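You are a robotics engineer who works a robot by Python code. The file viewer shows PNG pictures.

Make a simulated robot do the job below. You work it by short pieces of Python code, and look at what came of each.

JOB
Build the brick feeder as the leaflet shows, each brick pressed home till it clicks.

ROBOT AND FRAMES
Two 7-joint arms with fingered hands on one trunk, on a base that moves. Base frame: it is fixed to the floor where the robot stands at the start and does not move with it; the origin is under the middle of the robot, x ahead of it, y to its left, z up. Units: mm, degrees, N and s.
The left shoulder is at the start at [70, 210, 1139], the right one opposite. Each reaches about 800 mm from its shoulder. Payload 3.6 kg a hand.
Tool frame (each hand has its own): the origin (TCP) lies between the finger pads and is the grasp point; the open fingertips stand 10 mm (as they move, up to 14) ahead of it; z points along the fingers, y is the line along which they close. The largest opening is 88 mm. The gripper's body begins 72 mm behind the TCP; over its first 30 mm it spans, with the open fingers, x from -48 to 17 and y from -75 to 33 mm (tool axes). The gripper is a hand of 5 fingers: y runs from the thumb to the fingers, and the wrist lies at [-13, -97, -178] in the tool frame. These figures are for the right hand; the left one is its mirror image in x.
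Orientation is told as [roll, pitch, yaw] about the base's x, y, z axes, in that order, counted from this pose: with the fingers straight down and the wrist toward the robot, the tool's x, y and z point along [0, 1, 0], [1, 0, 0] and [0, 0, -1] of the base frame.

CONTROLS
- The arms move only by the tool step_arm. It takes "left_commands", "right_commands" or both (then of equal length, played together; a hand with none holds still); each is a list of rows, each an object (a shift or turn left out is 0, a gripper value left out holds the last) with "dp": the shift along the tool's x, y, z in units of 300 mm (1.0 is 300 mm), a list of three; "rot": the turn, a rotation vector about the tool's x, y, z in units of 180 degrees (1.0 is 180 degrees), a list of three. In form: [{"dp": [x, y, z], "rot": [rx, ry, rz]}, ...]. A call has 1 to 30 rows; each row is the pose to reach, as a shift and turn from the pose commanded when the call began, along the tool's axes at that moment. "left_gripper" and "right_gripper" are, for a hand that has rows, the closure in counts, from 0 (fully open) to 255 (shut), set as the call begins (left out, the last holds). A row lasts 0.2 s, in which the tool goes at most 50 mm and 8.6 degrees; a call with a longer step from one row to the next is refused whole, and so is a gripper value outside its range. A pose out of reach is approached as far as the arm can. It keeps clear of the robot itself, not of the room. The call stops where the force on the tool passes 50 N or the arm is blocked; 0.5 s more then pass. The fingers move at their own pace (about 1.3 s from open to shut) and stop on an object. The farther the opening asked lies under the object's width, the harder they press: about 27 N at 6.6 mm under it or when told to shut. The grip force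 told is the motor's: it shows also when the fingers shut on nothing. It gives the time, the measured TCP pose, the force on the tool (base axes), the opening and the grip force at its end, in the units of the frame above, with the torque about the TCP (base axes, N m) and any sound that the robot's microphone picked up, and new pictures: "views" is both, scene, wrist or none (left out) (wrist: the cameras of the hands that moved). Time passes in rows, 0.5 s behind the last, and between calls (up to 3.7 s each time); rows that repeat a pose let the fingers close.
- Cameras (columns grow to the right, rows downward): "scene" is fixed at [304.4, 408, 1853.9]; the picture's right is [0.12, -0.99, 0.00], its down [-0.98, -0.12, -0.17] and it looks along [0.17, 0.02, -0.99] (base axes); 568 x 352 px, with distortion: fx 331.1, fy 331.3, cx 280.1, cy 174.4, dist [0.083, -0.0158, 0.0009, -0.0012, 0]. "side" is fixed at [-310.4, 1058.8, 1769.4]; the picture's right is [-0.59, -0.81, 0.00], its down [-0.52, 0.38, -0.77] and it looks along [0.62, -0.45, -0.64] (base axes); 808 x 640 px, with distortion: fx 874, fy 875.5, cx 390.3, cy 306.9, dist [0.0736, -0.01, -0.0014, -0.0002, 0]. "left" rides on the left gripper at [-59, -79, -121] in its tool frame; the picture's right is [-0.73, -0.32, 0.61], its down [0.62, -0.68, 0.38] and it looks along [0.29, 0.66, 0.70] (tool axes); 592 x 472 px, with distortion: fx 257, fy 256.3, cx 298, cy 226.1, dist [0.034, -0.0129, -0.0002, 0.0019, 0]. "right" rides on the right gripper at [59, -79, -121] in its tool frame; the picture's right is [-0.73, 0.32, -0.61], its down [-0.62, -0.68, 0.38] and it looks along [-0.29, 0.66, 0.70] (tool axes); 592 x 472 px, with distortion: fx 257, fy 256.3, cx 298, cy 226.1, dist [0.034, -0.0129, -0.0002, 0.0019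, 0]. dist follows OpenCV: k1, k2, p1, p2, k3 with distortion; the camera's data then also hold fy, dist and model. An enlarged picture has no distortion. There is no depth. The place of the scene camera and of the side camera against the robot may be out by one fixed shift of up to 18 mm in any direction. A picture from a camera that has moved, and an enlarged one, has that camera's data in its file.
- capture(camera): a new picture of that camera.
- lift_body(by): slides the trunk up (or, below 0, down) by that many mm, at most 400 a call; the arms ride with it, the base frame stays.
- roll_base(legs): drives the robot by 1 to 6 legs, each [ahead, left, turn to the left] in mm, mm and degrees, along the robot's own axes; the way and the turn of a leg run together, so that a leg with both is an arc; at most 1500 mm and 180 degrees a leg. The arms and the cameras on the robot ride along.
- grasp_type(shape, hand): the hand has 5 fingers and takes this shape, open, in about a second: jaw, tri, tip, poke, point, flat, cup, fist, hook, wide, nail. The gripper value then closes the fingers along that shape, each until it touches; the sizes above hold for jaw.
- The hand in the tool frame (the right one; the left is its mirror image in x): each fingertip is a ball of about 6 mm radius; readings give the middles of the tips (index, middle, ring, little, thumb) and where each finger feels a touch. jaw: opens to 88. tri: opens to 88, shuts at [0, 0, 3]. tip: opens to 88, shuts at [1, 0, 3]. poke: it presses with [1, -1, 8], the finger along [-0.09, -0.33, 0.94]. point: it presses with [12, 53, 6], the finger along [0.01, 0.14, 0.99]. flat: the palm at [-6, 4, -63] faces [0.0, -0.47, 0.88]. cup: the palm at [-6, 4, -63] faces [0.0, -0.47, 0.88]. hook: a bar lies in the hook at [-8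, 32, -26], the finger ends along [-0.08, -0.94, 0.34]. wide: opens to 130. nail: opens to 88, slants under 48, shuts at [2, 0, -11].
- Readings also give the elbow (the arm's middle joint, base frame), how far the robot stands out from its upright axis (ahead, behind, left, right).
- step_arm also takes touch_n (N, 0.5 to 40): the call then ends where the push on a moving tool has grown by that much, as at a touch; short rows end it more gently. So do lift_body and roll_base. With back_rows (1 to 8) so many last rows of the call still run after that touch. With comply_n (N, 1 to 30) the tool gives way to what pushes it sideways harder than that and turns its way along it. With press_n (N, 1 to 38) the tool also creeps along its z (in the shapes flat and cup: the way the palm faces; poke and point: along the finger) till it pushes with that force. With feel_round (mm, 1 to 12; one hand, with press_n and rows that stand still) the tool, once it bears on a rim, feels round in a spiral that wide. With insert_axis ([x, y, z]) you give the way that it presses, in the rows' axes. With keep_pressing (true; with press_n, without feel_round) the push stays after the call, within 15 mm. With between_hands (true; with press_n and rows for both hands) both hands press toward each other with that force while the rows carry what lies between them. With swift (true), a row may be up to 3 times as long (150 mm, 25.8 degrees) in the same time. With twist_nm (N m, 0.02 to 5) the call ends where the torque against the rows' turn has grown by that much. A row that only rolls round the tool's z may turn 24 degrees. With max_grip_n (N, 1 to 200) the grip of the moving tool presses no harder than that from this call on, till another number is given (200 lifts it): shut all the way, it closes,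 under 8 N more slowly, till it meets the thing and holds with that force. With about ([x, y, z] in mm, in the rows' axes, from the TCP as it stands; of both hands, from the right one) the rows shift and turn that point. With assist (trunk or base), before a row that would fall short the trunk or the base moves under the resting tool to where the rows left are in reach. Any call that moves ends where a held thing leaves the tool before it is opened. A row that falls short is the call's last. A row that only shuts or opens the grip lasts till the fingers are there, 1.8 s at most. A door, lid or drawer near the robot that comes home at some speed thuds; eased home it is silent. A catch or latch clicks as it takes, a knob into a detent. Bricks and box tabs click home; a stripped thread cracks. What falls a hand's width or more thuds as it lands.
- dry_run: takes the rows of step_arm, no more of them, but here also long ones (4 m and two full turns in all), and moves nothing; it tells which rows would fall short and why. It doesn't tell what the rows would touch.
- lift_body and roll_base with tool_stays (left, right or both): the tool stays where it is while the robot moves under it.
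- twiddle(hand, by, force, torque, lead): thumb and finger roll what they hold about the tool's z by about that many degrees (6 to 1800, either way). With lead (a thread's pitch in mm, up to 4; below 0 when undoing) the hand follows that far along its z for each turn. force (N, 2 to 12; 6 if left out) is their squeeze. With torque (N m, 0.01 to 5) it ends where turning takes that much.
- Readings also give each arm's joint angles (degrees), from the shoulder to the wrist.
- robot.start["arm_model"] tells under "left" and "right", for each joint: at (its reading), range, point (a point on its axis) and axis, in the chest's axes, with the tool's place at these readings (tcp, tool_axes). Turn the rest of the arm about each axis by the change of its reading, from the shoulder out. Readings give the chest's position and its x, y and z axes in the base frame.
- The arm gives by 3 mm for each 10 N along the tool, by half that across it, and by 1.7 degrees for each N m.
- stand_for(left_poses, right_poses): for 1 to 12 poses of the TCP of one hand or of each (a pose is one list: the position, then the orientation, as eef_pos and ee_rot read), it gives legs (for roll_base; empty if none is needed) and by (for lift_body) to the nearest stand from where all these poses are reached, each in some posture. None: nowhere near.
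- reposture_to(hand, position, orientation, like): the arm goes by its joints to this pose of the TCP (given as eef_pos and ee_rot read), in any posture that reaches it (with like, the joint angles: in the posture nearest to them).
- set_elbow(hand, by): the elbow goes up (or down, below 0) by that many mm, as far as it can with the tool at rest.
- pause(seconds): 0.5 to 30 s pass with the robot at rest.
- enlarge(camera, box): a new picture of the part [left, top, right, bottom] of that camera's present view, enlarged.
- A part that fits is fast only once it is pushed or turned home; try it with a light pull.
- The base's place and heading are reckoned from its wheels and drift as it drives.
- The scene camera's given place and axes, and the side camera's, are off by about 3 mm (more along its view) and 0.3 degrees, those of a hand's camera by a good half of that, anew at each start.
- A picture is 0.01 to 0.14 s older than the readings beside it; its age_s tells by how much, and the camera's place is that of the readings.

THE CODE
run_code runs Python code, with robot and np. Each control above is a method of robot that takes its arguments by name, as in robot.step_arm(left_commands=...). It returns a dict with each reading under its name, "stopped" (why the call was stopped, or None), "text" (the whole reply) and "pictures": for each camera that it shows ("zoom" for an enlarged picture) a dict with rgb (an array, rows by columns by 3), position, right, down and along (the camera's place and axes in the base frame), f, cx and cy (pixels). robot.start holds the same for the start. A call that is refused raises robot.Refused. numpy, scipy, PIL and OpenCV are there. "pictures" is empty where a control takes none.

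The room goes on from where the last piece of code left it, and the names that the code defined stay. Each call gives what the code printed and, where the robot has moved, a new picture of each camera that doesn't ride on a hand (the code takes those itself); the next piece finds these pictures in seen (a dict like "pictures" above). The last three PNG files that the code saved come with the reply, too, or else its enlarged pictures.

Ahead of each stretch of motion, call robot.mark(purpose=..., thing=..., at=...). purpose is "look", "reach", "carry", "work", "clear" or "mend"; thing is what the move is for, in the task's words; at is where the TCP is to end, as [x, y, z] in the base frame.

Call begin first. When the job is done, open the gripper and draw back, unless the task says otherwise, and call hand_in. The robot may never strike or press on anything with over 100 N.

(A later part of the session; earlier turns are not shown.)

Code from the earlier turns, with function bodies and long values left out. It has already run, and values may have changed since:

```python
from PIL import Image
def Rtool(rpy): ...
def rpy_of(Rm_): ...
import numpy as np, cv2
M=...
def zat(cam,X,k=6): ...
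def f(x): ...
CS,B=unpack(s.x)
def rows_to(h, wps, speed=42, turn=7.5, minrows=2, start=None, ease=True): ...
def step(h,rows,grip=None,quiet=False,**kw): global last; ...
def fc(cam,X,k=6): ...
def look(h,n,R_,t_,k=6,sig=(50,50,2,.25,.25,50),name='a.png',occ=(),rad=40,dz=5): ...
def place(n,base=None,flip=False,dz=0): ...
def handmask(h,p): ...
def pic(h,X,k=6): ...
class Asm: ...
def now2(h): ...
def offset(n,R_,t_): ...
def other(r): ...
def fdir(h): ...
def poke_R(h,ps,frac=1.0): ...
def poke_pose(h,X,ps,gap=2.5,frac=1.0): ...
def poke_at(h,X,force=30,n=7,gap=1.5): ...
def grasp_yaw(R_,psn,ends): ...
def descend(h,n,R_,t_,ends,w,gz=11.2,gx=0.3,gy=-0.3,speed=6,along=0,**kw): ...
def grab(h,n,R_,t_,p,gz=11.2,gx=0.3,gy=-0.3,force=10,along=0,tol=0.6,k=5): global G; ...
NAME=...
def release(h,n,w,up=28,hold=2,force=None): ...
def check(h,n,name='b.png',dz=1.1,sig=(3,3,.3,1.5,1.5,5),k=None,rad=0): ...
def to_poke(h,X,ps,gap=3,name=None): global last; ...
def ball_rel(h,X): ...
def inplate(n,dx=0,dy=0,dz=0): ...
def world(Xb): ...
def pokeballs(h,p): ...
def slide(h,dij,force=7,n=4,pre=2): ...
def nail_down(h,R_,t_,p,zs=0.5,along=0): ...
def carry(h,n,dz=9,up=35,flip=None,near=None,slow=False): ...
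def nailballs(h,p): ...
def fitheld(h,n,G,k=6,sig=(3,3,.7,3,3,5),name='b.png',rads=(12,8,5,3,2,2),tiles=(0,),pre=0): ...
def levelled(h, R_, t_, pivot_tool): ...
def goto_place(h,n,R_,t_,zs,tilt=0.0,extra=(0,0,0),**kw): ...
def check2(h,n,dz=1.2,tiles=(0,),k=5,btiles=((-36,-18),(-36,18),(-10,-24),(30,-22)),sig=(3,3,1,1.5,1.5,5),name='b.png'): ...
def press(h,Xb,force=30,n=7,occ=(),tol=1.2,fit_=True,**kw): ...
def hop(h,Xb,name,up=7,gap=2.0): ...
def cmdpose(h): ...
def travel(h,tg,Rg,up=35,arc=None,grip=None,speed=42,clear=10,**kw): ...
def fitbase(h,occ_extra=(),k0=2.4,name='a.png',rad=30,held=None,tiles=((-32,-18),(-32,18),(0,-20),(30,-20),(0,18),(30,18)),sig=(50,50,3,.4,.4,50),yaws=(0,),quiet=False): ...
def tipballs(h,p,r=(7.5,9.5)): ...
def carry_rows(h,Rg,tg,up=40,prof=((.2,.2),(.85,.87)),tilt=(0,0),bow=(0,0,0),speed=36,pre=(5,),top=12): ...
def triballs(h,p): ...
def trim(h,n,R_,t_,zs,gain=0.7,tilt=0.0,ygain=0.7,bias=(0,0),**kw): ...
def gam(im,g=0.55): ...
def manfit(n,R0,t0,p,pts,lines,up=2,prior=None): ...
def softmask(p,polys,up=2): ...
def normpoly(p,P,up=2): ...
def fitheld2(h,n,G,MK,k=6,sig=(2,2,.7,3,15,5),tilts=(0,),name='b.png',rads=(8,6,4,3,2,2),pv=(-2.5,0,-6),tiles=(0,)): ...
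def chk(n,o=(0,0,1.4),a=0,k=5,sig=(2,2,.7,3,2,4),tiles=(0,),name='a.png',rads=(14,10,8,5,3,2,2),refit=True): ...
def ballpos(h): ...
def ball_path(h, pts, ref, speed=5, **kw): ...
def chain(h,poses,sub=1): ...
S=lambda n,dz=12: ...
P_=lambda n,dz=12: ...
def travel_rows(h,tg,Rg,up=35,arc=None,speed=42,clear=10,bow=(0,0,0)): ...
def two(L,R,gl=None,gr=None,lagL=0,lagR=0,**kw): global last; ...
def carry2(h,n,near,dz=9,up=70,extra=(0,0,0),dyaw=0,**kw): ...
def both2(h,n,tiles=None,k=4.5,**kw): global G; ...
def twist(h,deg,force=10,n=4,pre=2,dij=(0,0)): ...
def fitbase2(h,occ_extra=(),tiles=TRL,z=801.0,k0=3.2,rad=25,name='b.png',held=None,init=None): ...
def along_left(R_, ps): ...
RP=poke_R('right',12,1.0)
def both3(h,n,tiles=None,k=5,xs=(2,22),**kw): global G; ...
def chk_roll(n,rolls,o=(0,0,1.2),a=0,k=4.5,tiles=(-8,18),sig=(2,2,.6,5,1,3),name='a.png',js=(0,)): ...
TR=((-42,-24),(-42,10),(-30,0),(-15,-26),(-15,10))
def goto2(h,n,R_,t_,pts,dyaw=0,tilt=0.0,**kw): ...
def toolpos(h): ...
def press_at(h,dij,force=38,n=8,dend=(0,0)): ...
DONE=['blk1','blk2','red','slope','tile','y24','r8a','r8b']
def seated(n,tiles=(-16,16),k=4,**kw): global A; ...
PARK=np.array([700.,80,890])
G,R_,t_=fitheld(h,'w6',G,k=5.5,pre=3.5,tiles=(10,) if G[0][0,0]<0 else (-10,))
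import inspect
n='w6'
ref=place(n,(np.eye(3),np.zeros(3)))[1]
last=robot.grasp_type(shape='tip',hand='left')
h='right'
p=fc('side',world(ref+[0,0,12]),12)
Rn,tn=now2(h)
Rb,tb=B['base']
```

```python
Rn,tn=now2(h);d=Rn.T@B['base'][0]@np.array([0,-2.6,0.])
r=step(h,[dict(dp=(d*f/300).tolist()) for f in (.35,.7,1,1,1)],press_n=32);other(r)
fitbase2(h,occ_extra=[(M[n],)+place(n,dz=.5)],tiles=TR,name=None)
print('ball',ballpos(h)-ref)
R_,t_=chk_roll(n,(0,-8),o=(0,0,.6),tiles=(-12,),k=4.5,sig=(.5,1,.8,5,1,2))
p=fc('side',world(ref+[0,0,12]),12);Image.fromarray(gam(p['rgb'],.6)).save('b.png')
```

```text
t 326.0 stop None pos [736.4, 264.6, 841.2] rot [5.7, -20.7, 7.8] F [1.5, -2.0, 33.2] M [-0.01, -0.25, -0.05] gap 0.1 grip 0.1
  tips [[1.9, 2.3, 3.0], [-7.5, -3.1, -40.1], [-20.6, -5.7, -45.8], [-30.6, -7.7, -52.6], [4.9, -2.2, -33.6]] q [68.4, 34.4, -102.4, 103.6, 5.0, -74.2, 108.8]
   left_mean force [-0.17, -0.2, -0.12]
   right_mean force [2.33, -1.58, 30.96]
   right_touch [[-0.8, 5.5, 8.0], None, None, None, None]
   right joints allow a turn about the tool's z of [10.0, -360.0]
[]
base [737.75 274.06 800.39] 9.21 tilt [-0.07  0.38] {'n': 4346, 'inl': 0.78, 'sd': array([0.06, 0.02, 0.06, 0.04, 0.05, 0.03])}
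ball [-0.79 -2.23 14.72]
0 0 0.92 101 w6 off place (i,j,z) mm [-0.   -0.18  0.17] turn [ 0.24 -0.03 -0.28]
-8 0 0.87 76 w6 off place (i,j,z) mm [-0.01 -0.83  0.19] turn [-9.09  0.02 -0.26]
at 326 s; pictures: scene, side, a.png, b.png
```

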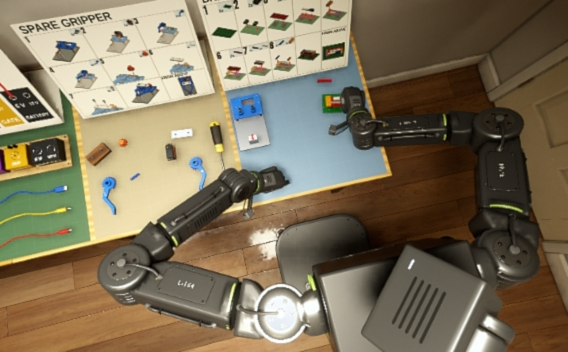

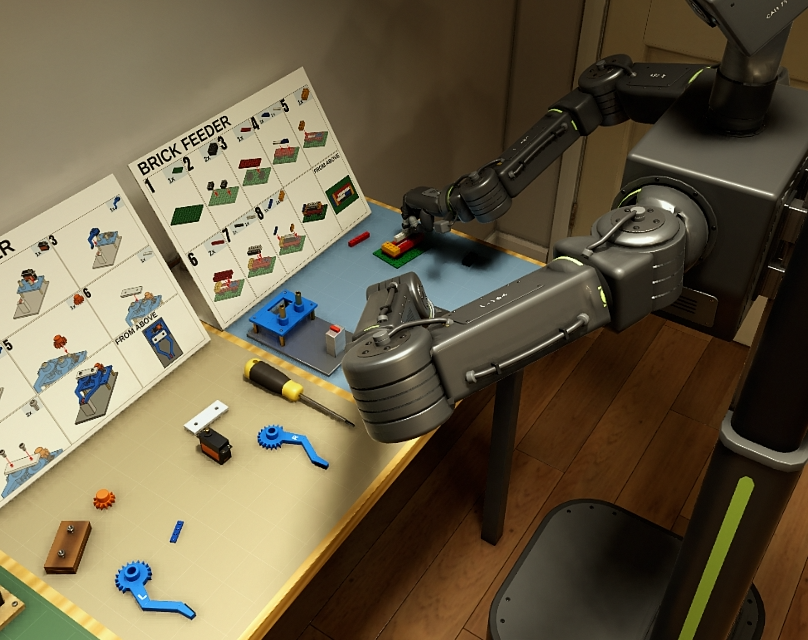

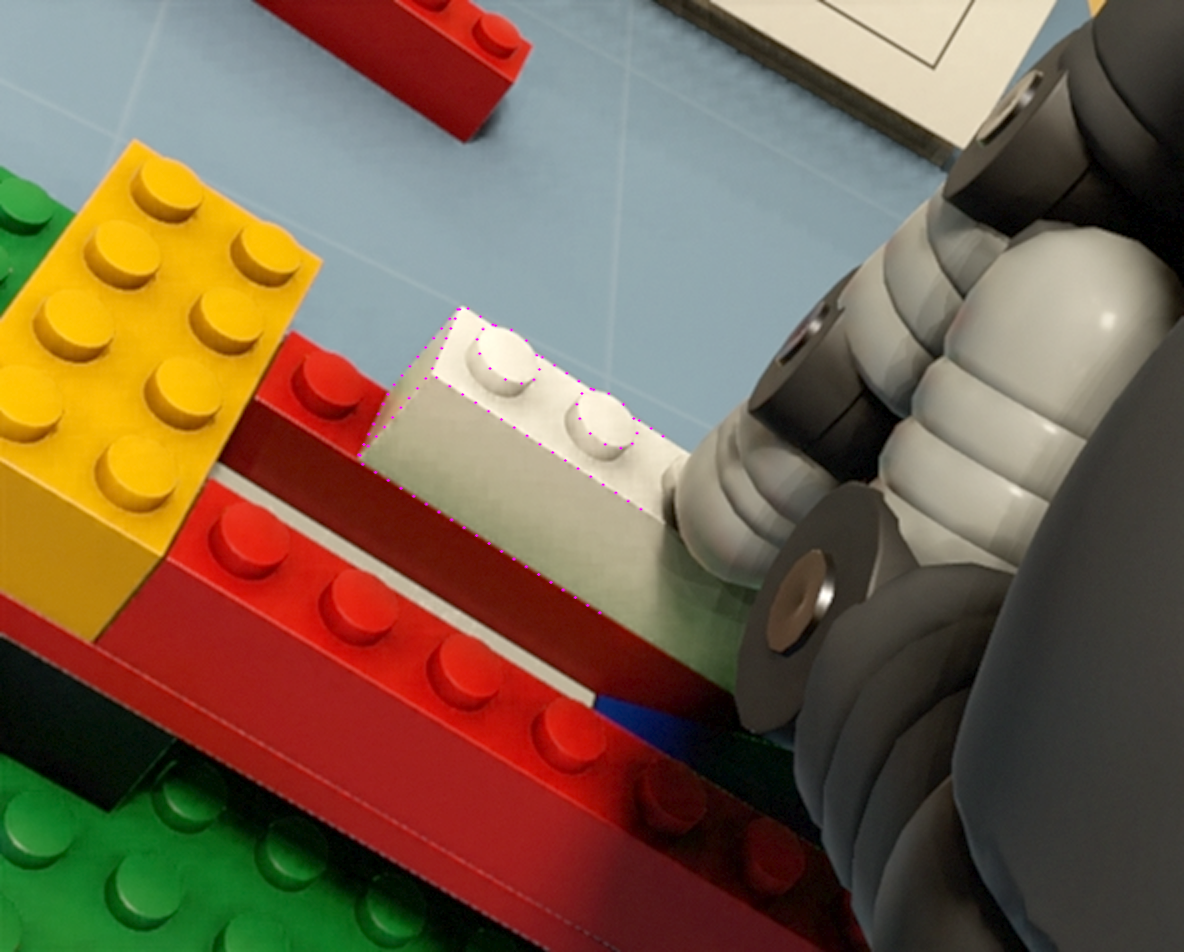

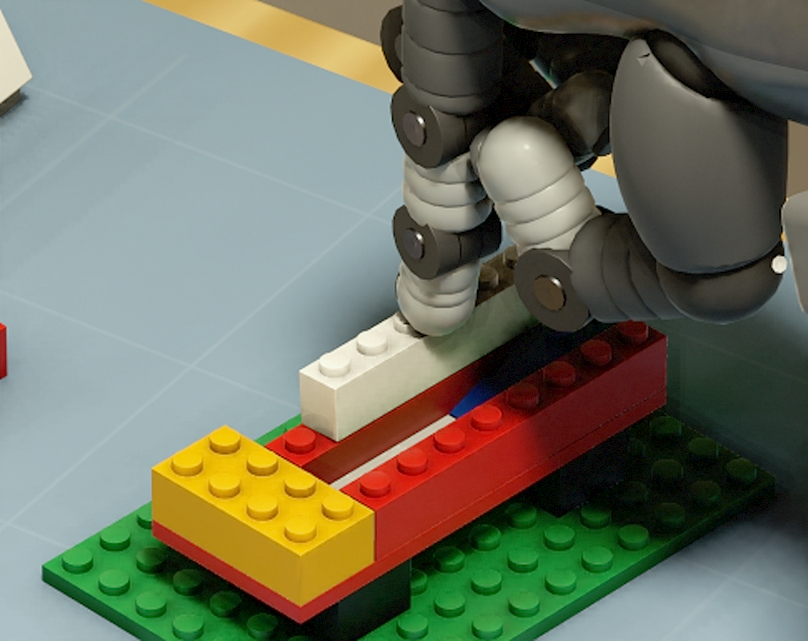

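```python
Rn,tn=now2(h);d=Rn.T@B['base'][0]@np.array([0,-0.7,0.])
r=step(h,[dict(dp=(d*f/300).tolist()) for f in (1,1,1)],press_n=38);other(r)
print('ball',ballpos(h)-ref)
```

```text
t 326.8 stop None pos [736.5, 264.8, 843.0] rot [5.8, -20.8, 7.7] F [2.6, -1.8, 35.8] M [0.01, -0.29, -0.03] gap 0.1 grip 0.0
  tips [[1.9, 2.3, 3.0], [-7.5, -3.1, -40.1], [-20.6, -5.7, -45.8], [-30.6, -7.7, -52.6], [4.9, -2.2, -33.6]] q [68.2, 34.4, -102.4, 103.7, 4.7, -74.3, 109.0]
   left_mean force [0.21, -0.36, -0.23]
   right_mean force [3.01, -1.56, 35.96]
   right_touch [[-1.3, 5.1, 7.7], None, None, None, None]
   right joints allow a turn about the tool's z of [10.0, -360.0]
[]
ball [-1.16 -5.53 14.7 ]
at 327 s; pictures: scene, side
```

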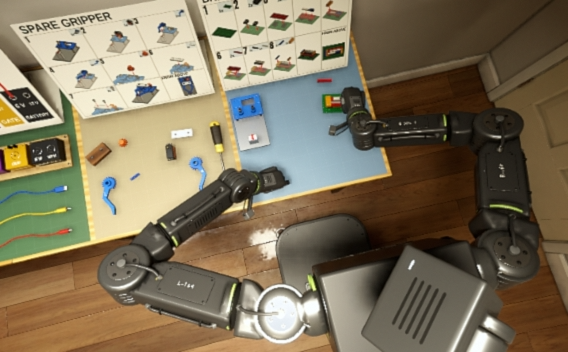

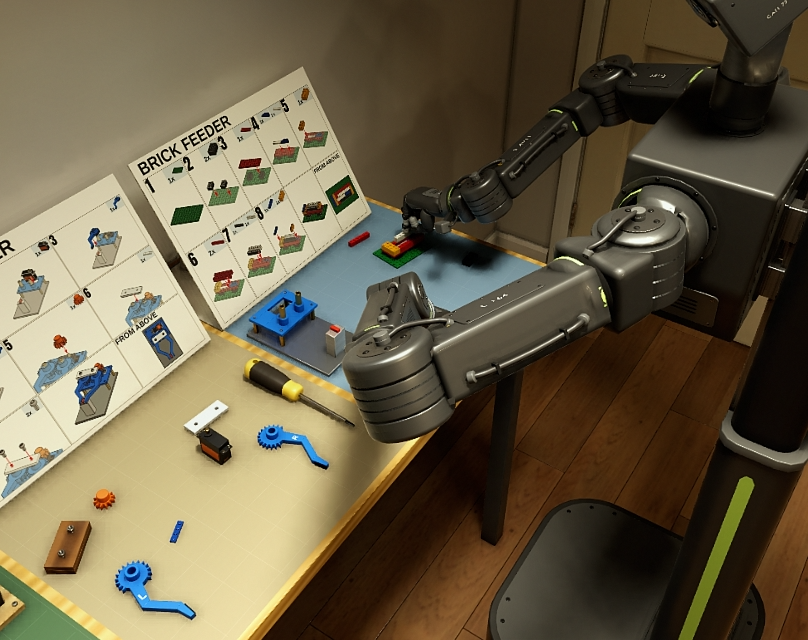

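```python
fitbase2(h,occ_extra=[(M[n],)+place(n,dz=.2)],tiles=TR,name=None)
print('ball',ballpos(h)-ref)
Rn,tn=now2(h);Rb,tb=B['base'];print('touch',Rb.T@(tn+Rn@np.array(last['right_touch'][0])-tb)-ref)
R_,t_=chk_roll(n,(0,4,-4),o=(0,0,.3),tiles=(-16,),k=6,sig=(.5,1,.8,5,1,2))
p=fc('side',world(ref+[0,0,5]),12);Image.fromarray(gam(p['rgb'],.6)).save('b.png')
```

```text
base [735.33 274.06 800.5 ] 9.19 tilt [-0.09  0.44] {'n': 4439, 'inl': 0.77, 'sd': array([0.06, 0.02, 0.06, 0.04, 0.05, 0.04])}
ball [-0.74 -3.12 14.58]
touch [ 2.06  1.2  10.88]
0 0 0.93 105 w6 off place (i,j,z) mm [ 0.06  0.1  -0.08] turn [ 0.54  0.06 -0.13]
4 0 0.93 105 w6 off place (i,j,z) mm [ 0.06  0.11 -0.08] turn [ 0.62  0.06 -0.12]
-4 0 0.92 105 w6 off place (i,j,z) mm [ 0.06  0.1  -0.09] turn [ 0.45  0.08 -0.07]
at 327 s; pictures: a.png, b.png
```

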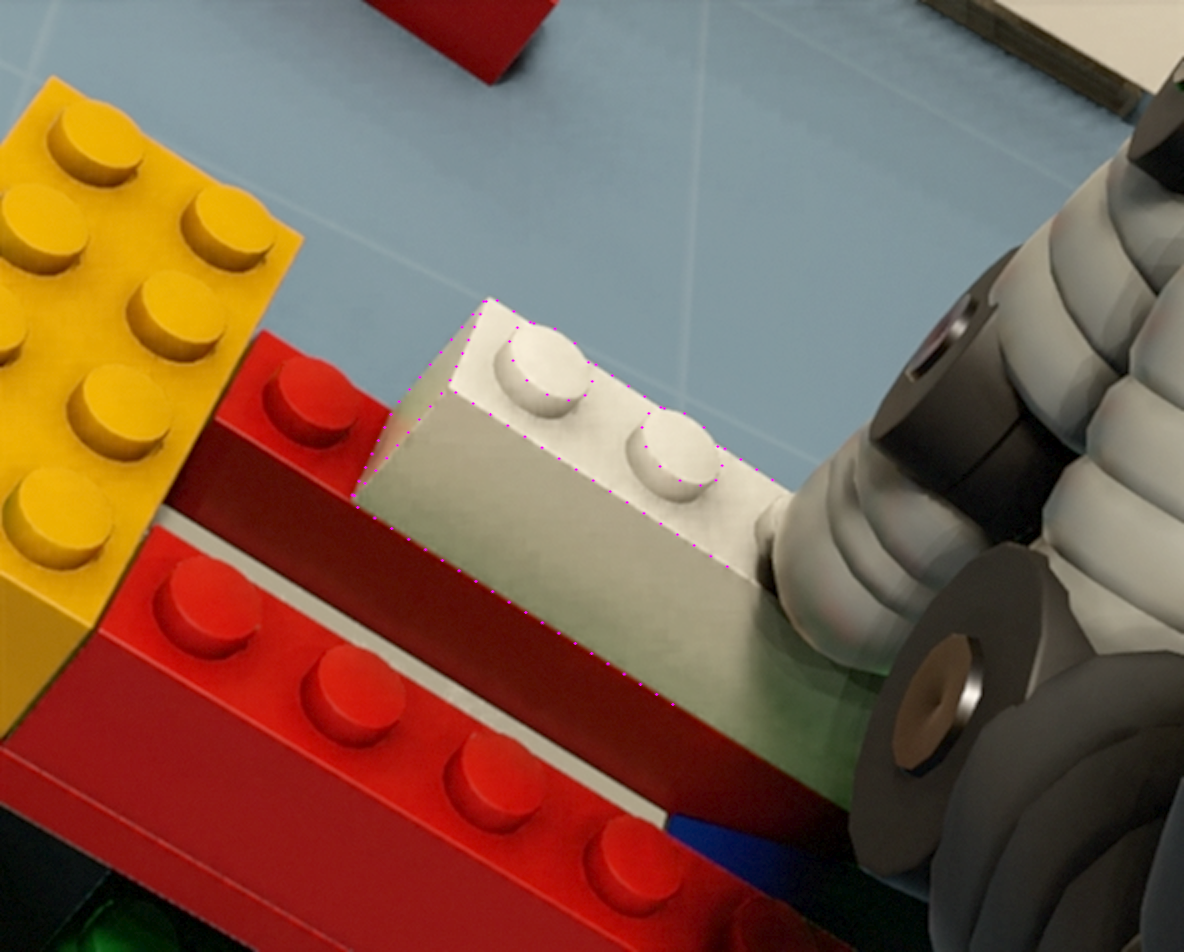

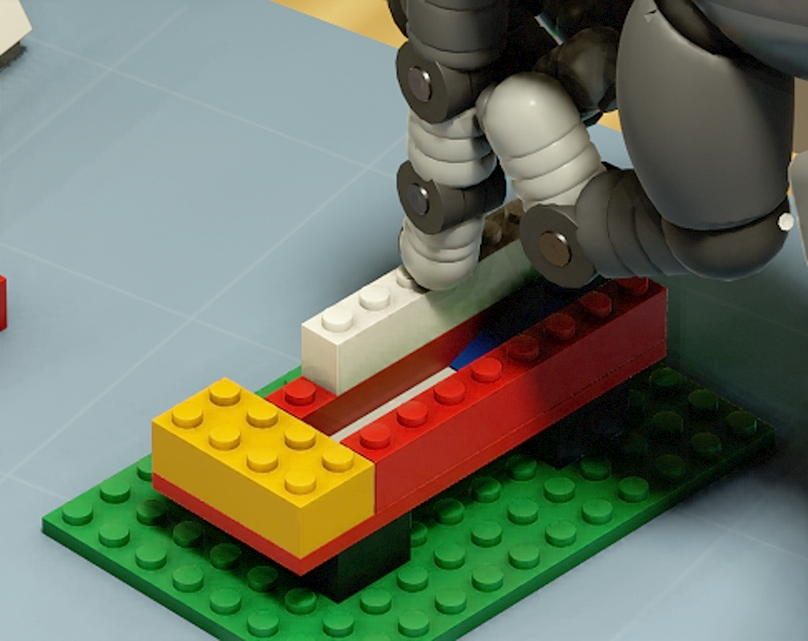

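```python
robot.mark(purpose='clear',thing=NAME['w6'],at=(now2('right')[1]+[0,0,12]).tolist())
Rn,tc=cmdpose(h);tn=now2(h)[1];z1=tn[2]-tc[2]+12;print(z1)
r=step(h,[dict(dp=(Rn.T@[0,0,z]/300).tolist()) for z in (z1*.33,z1*.66,z1)]);other(r)
fitbase2(h,occ_extra=[(M[n],)+place(n,dz=.2)],tiles=TR,name=None)
print('ball',ballpos(h)-ref)
R_,t_=chk_roll(n,(0,),o=(0,0,.5),tiles=(-12,),k=6,sig=(.3,.3,.9,5,1,2))
p=fc('side',world(ref+[0,0,5]),12);Image.fromarray(gam(p['rgb'],.6)).save('b.png')
```

```text
27.035999999999945
t 328.0 stop None pos [736.7, 264.5, 852.1] rot [5.5, -19.2, 8.0] F [0.6, -0.3, 0.4] M [0.01, -0.02, -0.03] gap 0.1 grip 0.0
  tips [[1.4, -2.3, 1.2], [-7.5, -3.1, -40.1], [-20.6, -5.7, -45.8], [-30.6, -7.7, -52.6], [4.9, -2.2, -33.6]] q [69.1, 35.3, -101.1, 105.8, 7.3, -75.3, 106.9]
   right joints allow a turn about the tool's z of [10.0, -360.0]
[]
base [733.54 273.16 799.72] 9.47 tilt [-0.05  0.45] {'n': 4656, 'inl': 0.78, 'sd': array([0.05, 0.02, 0.06, 0.04, 0.05, 0.03])}
ball [ 0.16 -5.92 23.17]
0 0 0.93 120 w6 off place (i,j,z) mm [0.06 0.03 0.03] turn [ 0.55 -0.   -0.17]
at 328 s; pictures: scene, side, a.png, b.png
```

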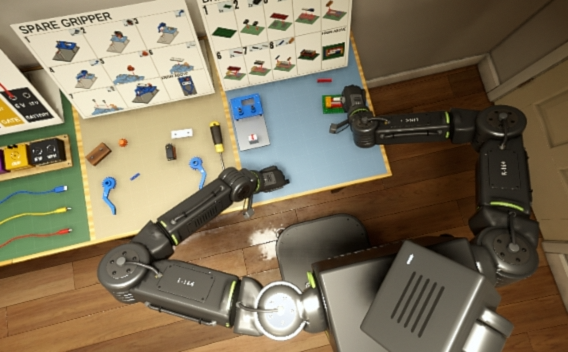

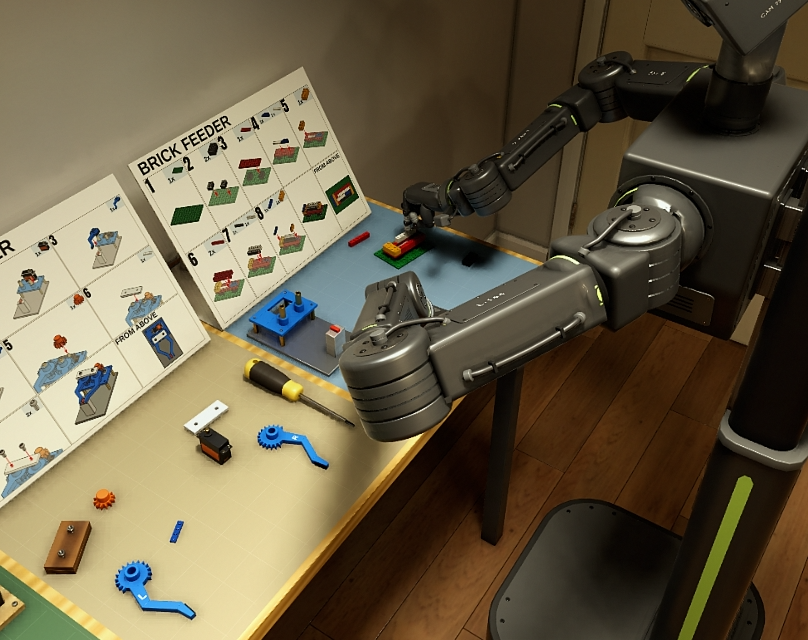

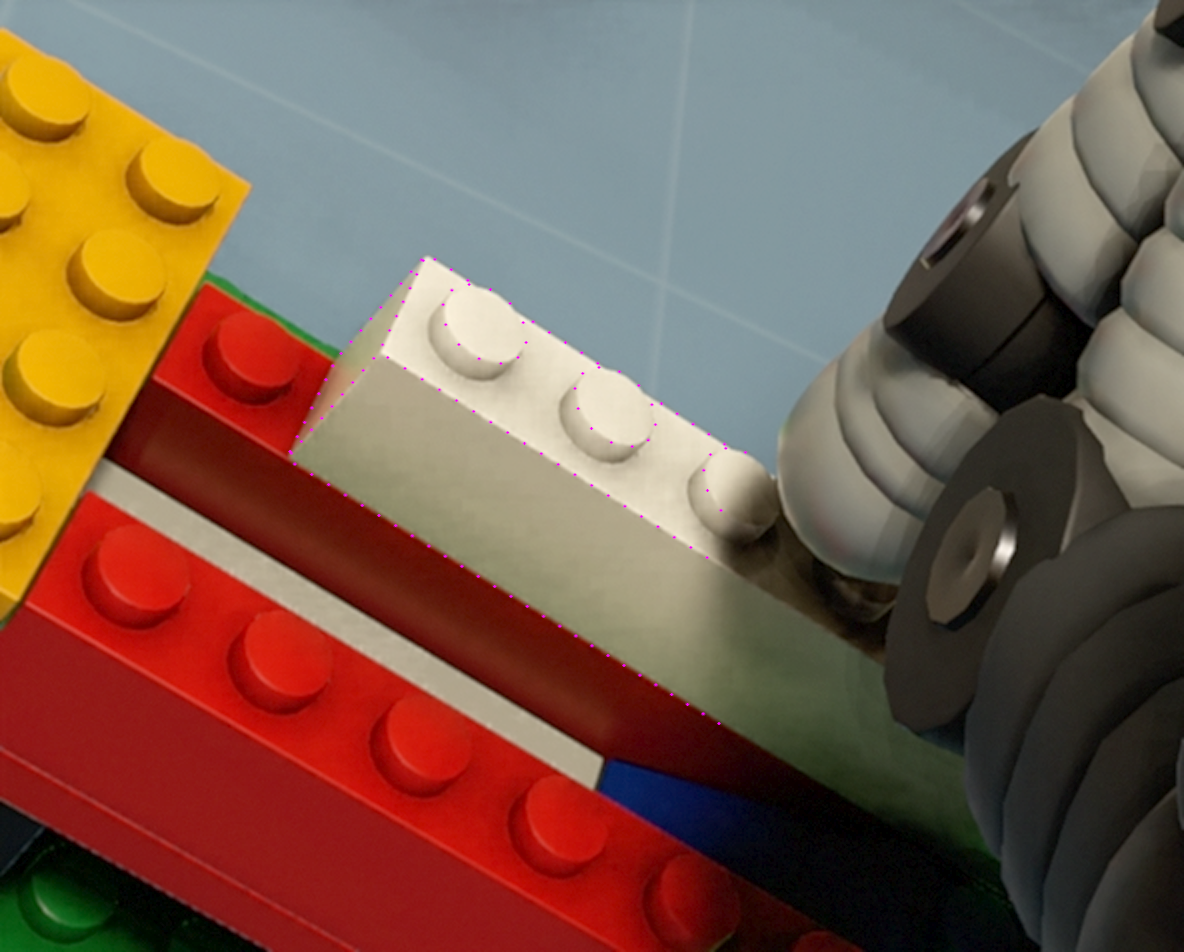

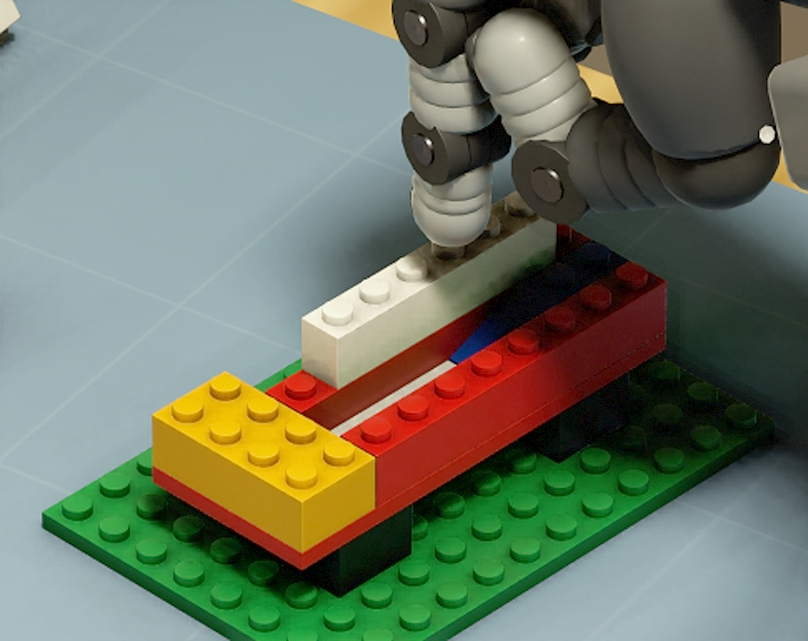

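```python
c=robot.capture(camera='right');print(c.keys());print(c['text'][:600])
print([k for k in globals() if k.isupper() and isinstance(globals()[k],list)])
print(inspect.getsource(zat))
```

```text
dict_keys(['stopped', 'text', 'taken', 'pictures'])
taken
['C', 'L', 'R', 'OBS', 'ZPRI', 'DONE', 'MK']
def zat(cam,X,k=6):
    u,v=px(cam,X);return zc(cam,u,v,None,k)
at 328 s; pictures: none, as the robot has not moved
```

```python
DONE.append('w6');A=Asm(DONE)
last=robot.pause(seconds=0.5) if False else last
h='left';n='b6'
R_,t_,p=look(h,n,B[n][0],B[n][1],k=4,rad=30)
```

```text
b6 [429.41 436.93 799.52] -64.67 {'x': array([-0.28,  0.42,  0.4 , -0.  , -0.07, -0.19]), 'n': 252, 'inl': 0.9, 'sd': array([0.33, 0.19, 0.64, 0.23, 0.23, 0.16])}
  tool [432.2  441.07 851.9 ] [  0.22  -0.42 -64.32] in tool [-4.51  2.14 52.39] rel yaw -0.35
at 328 s; pictures: a.png
```

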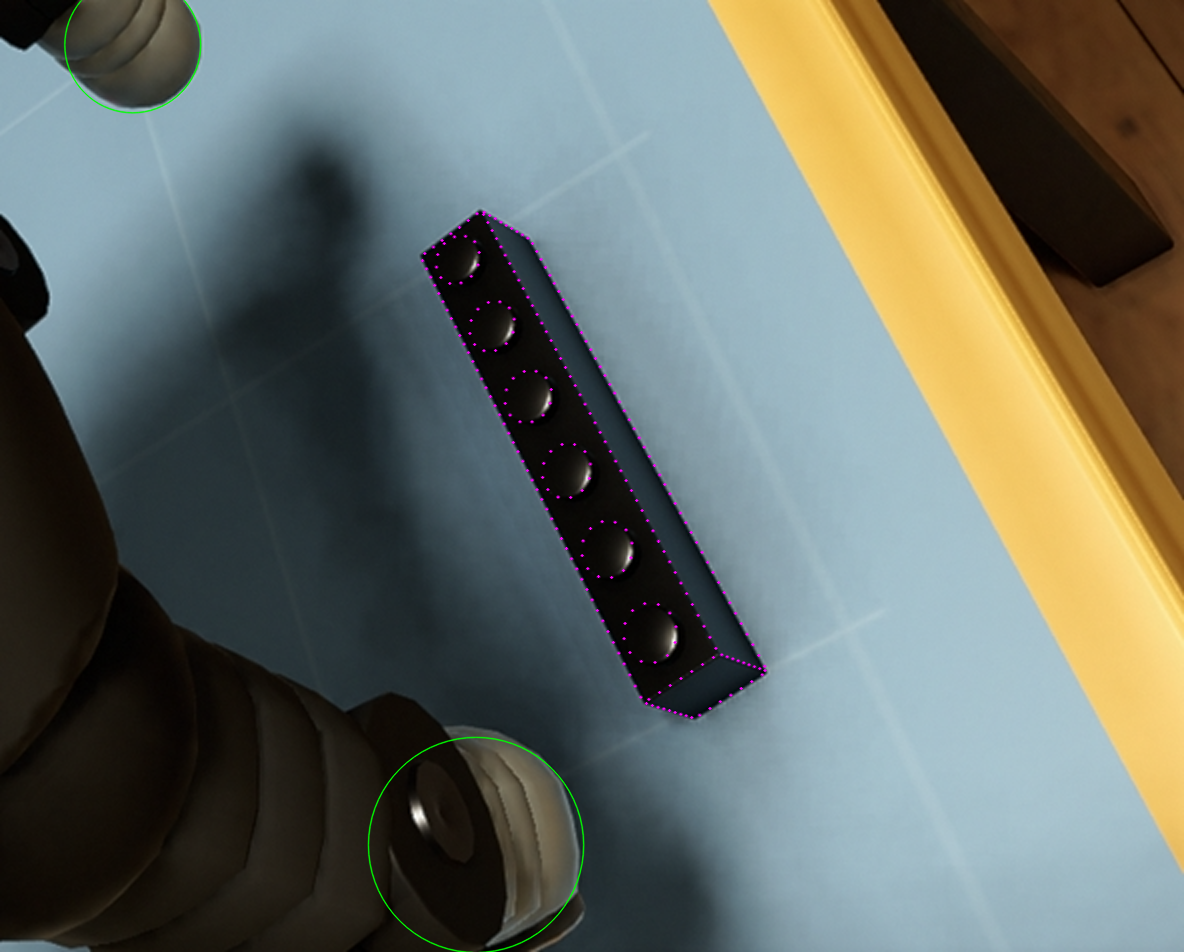

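```python
def descend_rows(h,R_,t_,ends,gz=11.2,gx=0.0,gy=-0.6,speed=6):
    Rn,tn=now2(h);Rg=Rtool([0,0,grasp_yaw(R_,rpy_of(Rn)[2],ends)])
    tg=t_-Rg@np.array([gx*(1 if h=='right' else -1),gy,gz])
    return rows_to(h,[(tg+[0,0,min(14,(tn[2]-tg[2])*.6)],Rg),(tg,Rg)],start=(Rn,tn),speed=speed,turn=4),tg
L,tg=descend_rows(h,R_,t_,True,gz=12.0)
robot.mark(purpose='reach',thing=NAME[n],at=tg.tolist())
R=travel_rows('right',PARK,RP,up=30,clear=8)
two(L,R)
R_,t_,p=look(h,n,R_,t_,k=4,rad=30)
```

```text
9 rows
t 330.9 stop None pos [430.5, 433.7, 812.1] rot [0.2, 0.1, -64.9] F [0.2, -0.3, 0.3] M [-0.04, -0.02, 0.01] gap 60.8 grip 0.0
  tips [[-0.1, 36.1, 3.2], [8.3, -3.7, -39.8], [21.0, -6.4, -46.3], [30.6, -6.2, -53.0], [0.0, -37.4, 3.1]] q [75.2, 65.6, -113.6, 123.1, 85.8, -30.4, -37.0]
   left joints allow a turn about the tool's z of [210.0, -80.0]
   right joints allow a turn about the tool's z of [20.0, -50.0]
t 330.9 stop None pos [699.4, 82.5, 888.9] rot [5.6, -19.7, 10.9] F [0.6, 1.3, 0.9] M [0.02, 0.02, 0.01] gap 0.1 grip 0.2
  tips [[1.4, -2.3, 1.2], [-7.5, -3.1, -40.1], [-20.6, -5.7, -45.8], [-30.6, -7.7, -52.6], [4.9, -2.2, -33.6]] q [69.4, 74.2, -103.8, 131.8, -0.5, -60.9, 102.8]
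   left joints allow a turn about the tool's z of [210.0, -80.0]
   right joints allow a turn about the tool's z of [20.0, -50.0]
b6 [429.22 437.6  799.68] -64.79 {'x': array([-0.01, -0.  ,  0.17, -0.04, -0.1 , -0.12]), 'n': 229, 'inl': 0.9, 'sd': array([0.38, 0.21, 0.55, 0.24, 0.23, 0.18])}
  tool [429.51 435.79 811.11] [  0.3    0.15 -64.87] in tool [ 0.44 -1.73 11.43] rel yaw 0.08
at 331 s; pictures: scene, side, a.png
```

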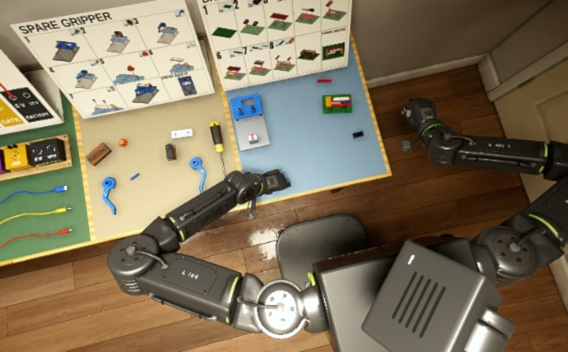

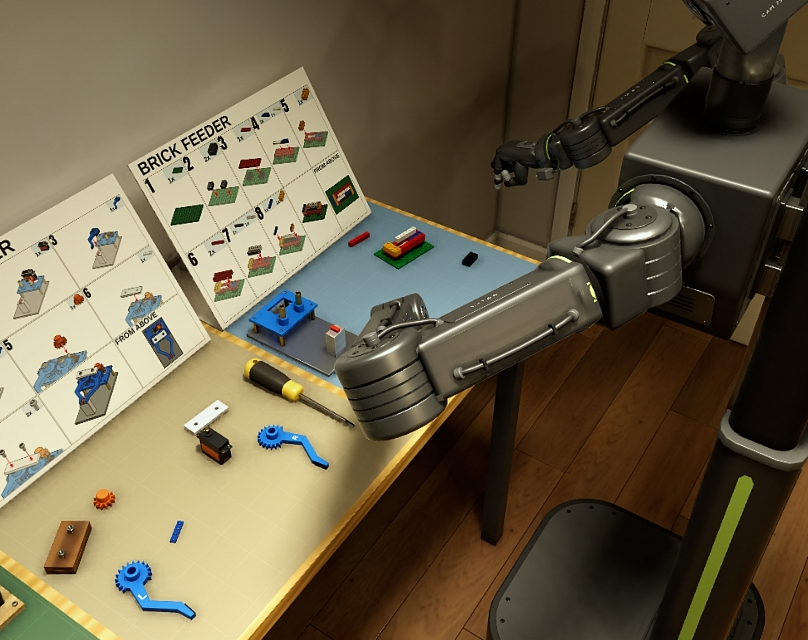

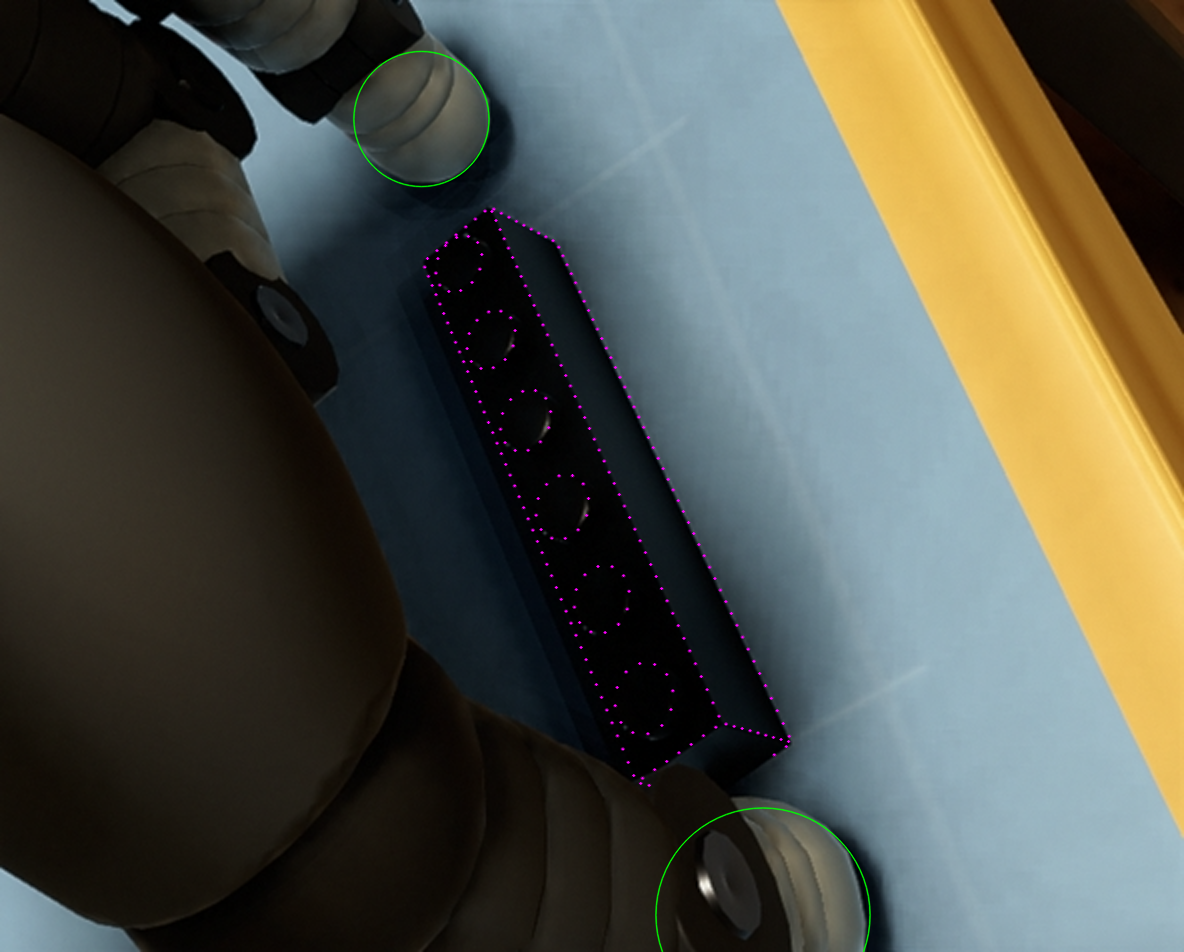

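```python
R_,t_,p=grab(h,n,R_,t_,p,gz=11.0,gx=0,gy=-0.6,force=10,k=4)
print(G[1],G[0][:,2]*57.3)
```

```text
t 332.5 stop None pos [430.5, 433.8, 812.0] rot [0.2, 0.1, -64.9] F [0.4, -0.1, -0.3] M [-0.02, 0.0, -0.03] gap 42.2 grip 9.8
  tips [[-0.5, 26.2, 2.8], [7.4, -3.1, -45.0], [20.2, -5.7, -50.0], [30.1, -6.0, -55.1], [0.1, -29.2, 3.9]] q [75.2, 65.6, -113.6, 123.1, 85.8, -30.4, -37.1]
   left_mean force [-0.1, 0.1, 0.0]
   left_touch [[-1.2, 22.6, 3.0], None, None, None, [-0.8, -25.7, 2.1]]
   right_mean force [0.07, -0.07, -0.26]
   left joints allow a turn about the tool's z of [210.0, -80.0]
b6 [429.62 436.52 799.45] -65.69 {'x': array([ 0.79, -1.13, -0.23, -0.44, -0.27, -0.9 ]), 'n': 171, 'inl': 0.96, 'sd': array([0.6 , 0.43, 0.83, 0.88, 0.66, 0.46])}
  tool [429.51 435.79 811.01] [  0.31   0.15 -64.87] in tool [ 0.34 -0.58 11.56] rel yaw -0.82
[ 0.34 -0.58 11.56] [  0.12  -0.78 -57.29]
at 333 s; pictures: scene, side, a.png
```

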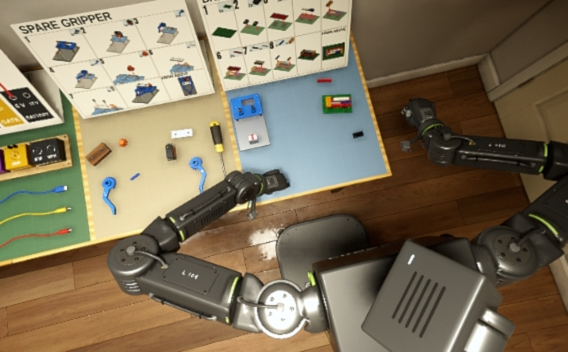

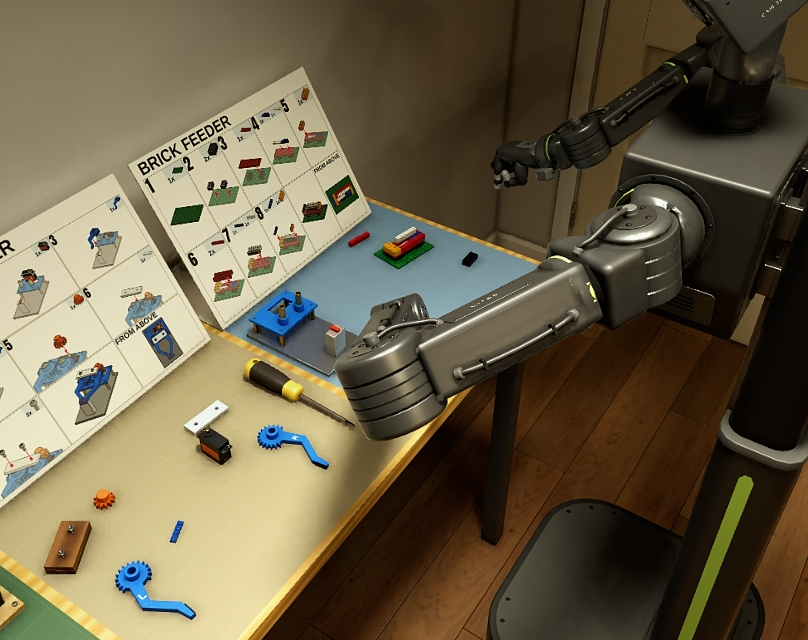

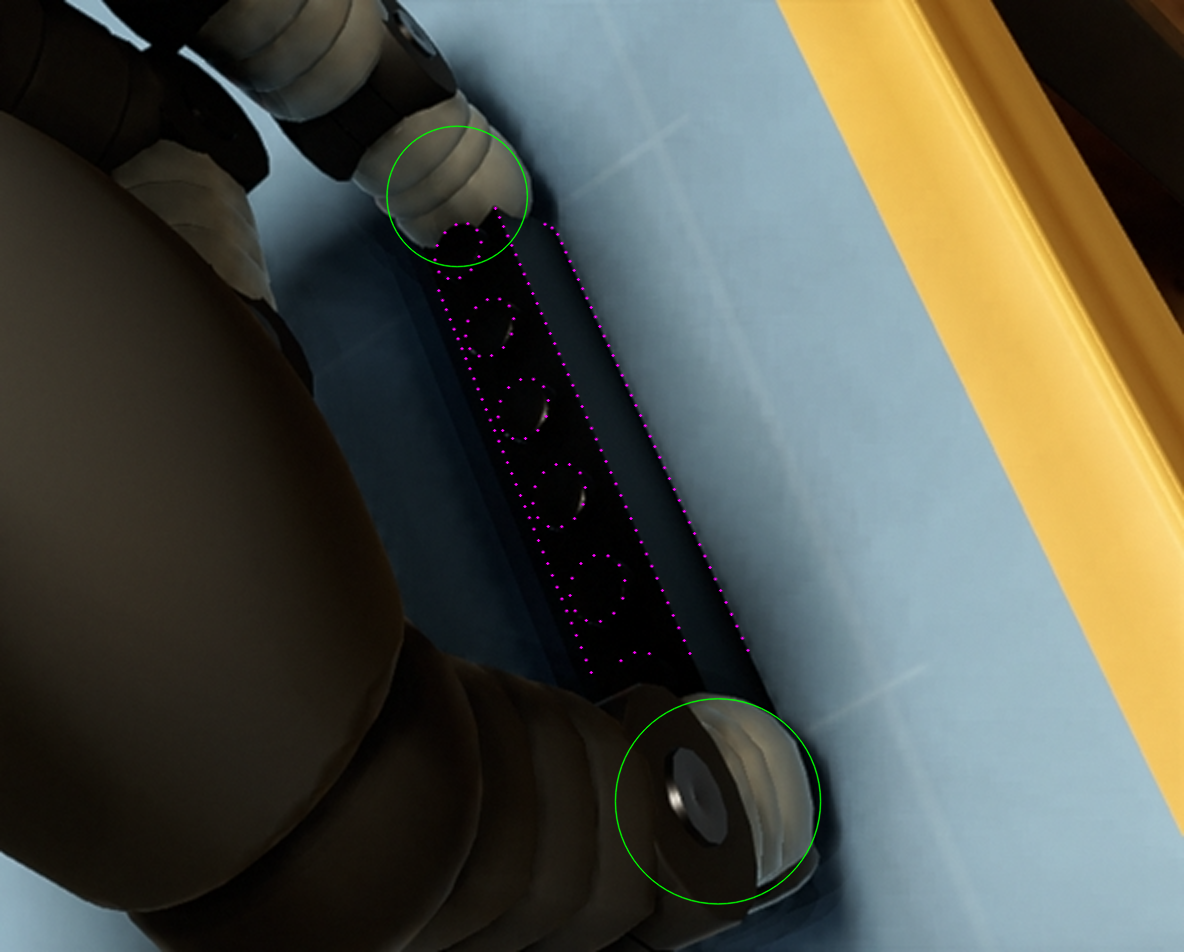

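```python
G0=(G[0].copy(),G[1].copy())
carry2(h,n,-81,dz=13,up=55,extra=(0,-1,0))
fitbase2(h,held=(n,G),tiles=((-30,-24),(0,-24),(30,-24),(40,-8),(-30,20),(10,20)),name='a.png',rad=30)
G,R_,t_=fitheld(h,n,G,k=4.5);offset(n,R_,t_)
```

```text
to [721.76 262.81 849.95] [  0.     0.   -79.71] flip 0
13 rows
t 336.5 stop None pos [723.3, 262.7, 848.1] rot [-0.1, 0.2, -79.7] F [0.3, 0.1, -0.1] M [-0.01, -0.01, -0.02] gap 40.7 grip 9.7
  tips [[0.8, 26.2, 4.2], [7.5, -2.1, -48.6], [20.9, -3.9, -55.6], [31.1, -3.6, -58.7], [-0.2, -28.6, 2.5]] q [74.3, -1.3, -92.1, 43.8, 114.7, -58.9, -67.3]
   left_touch [[0.5, 23.2, 3.8], None, None, None, [0.3, -24.7, 1.8]]
   left joints allow a turn about the tool's z of [10.0, -30.0]
base [733.78 274.34 801.93] 9.4 tilt [ 0.   -0.04] {'n': 4388, 'inl': 0.77, 'sd': array([0.03, 0.02, 0.07, 0.04, 0.05, 0.02])}
b6 in hand [ 0.61 -0.72 11.78] tilt in tool [  0.8   -0.13 -57.29] {'x': array([ 0.34, -0.07,  0.22,  0.65, -0.69, -1.08]), 'n': 171, 'inl': 0.94, 'sd': array([0.27, 0.4 , 0.56, 0.78, 0.53, 0.4 ])}
b6 off place (i,j,z) mm [ 0.62 -0.07  9.66] turn [-0.85  0.04  1.08]
at 337 s; pictures: scene, side, a.png, b.png
```

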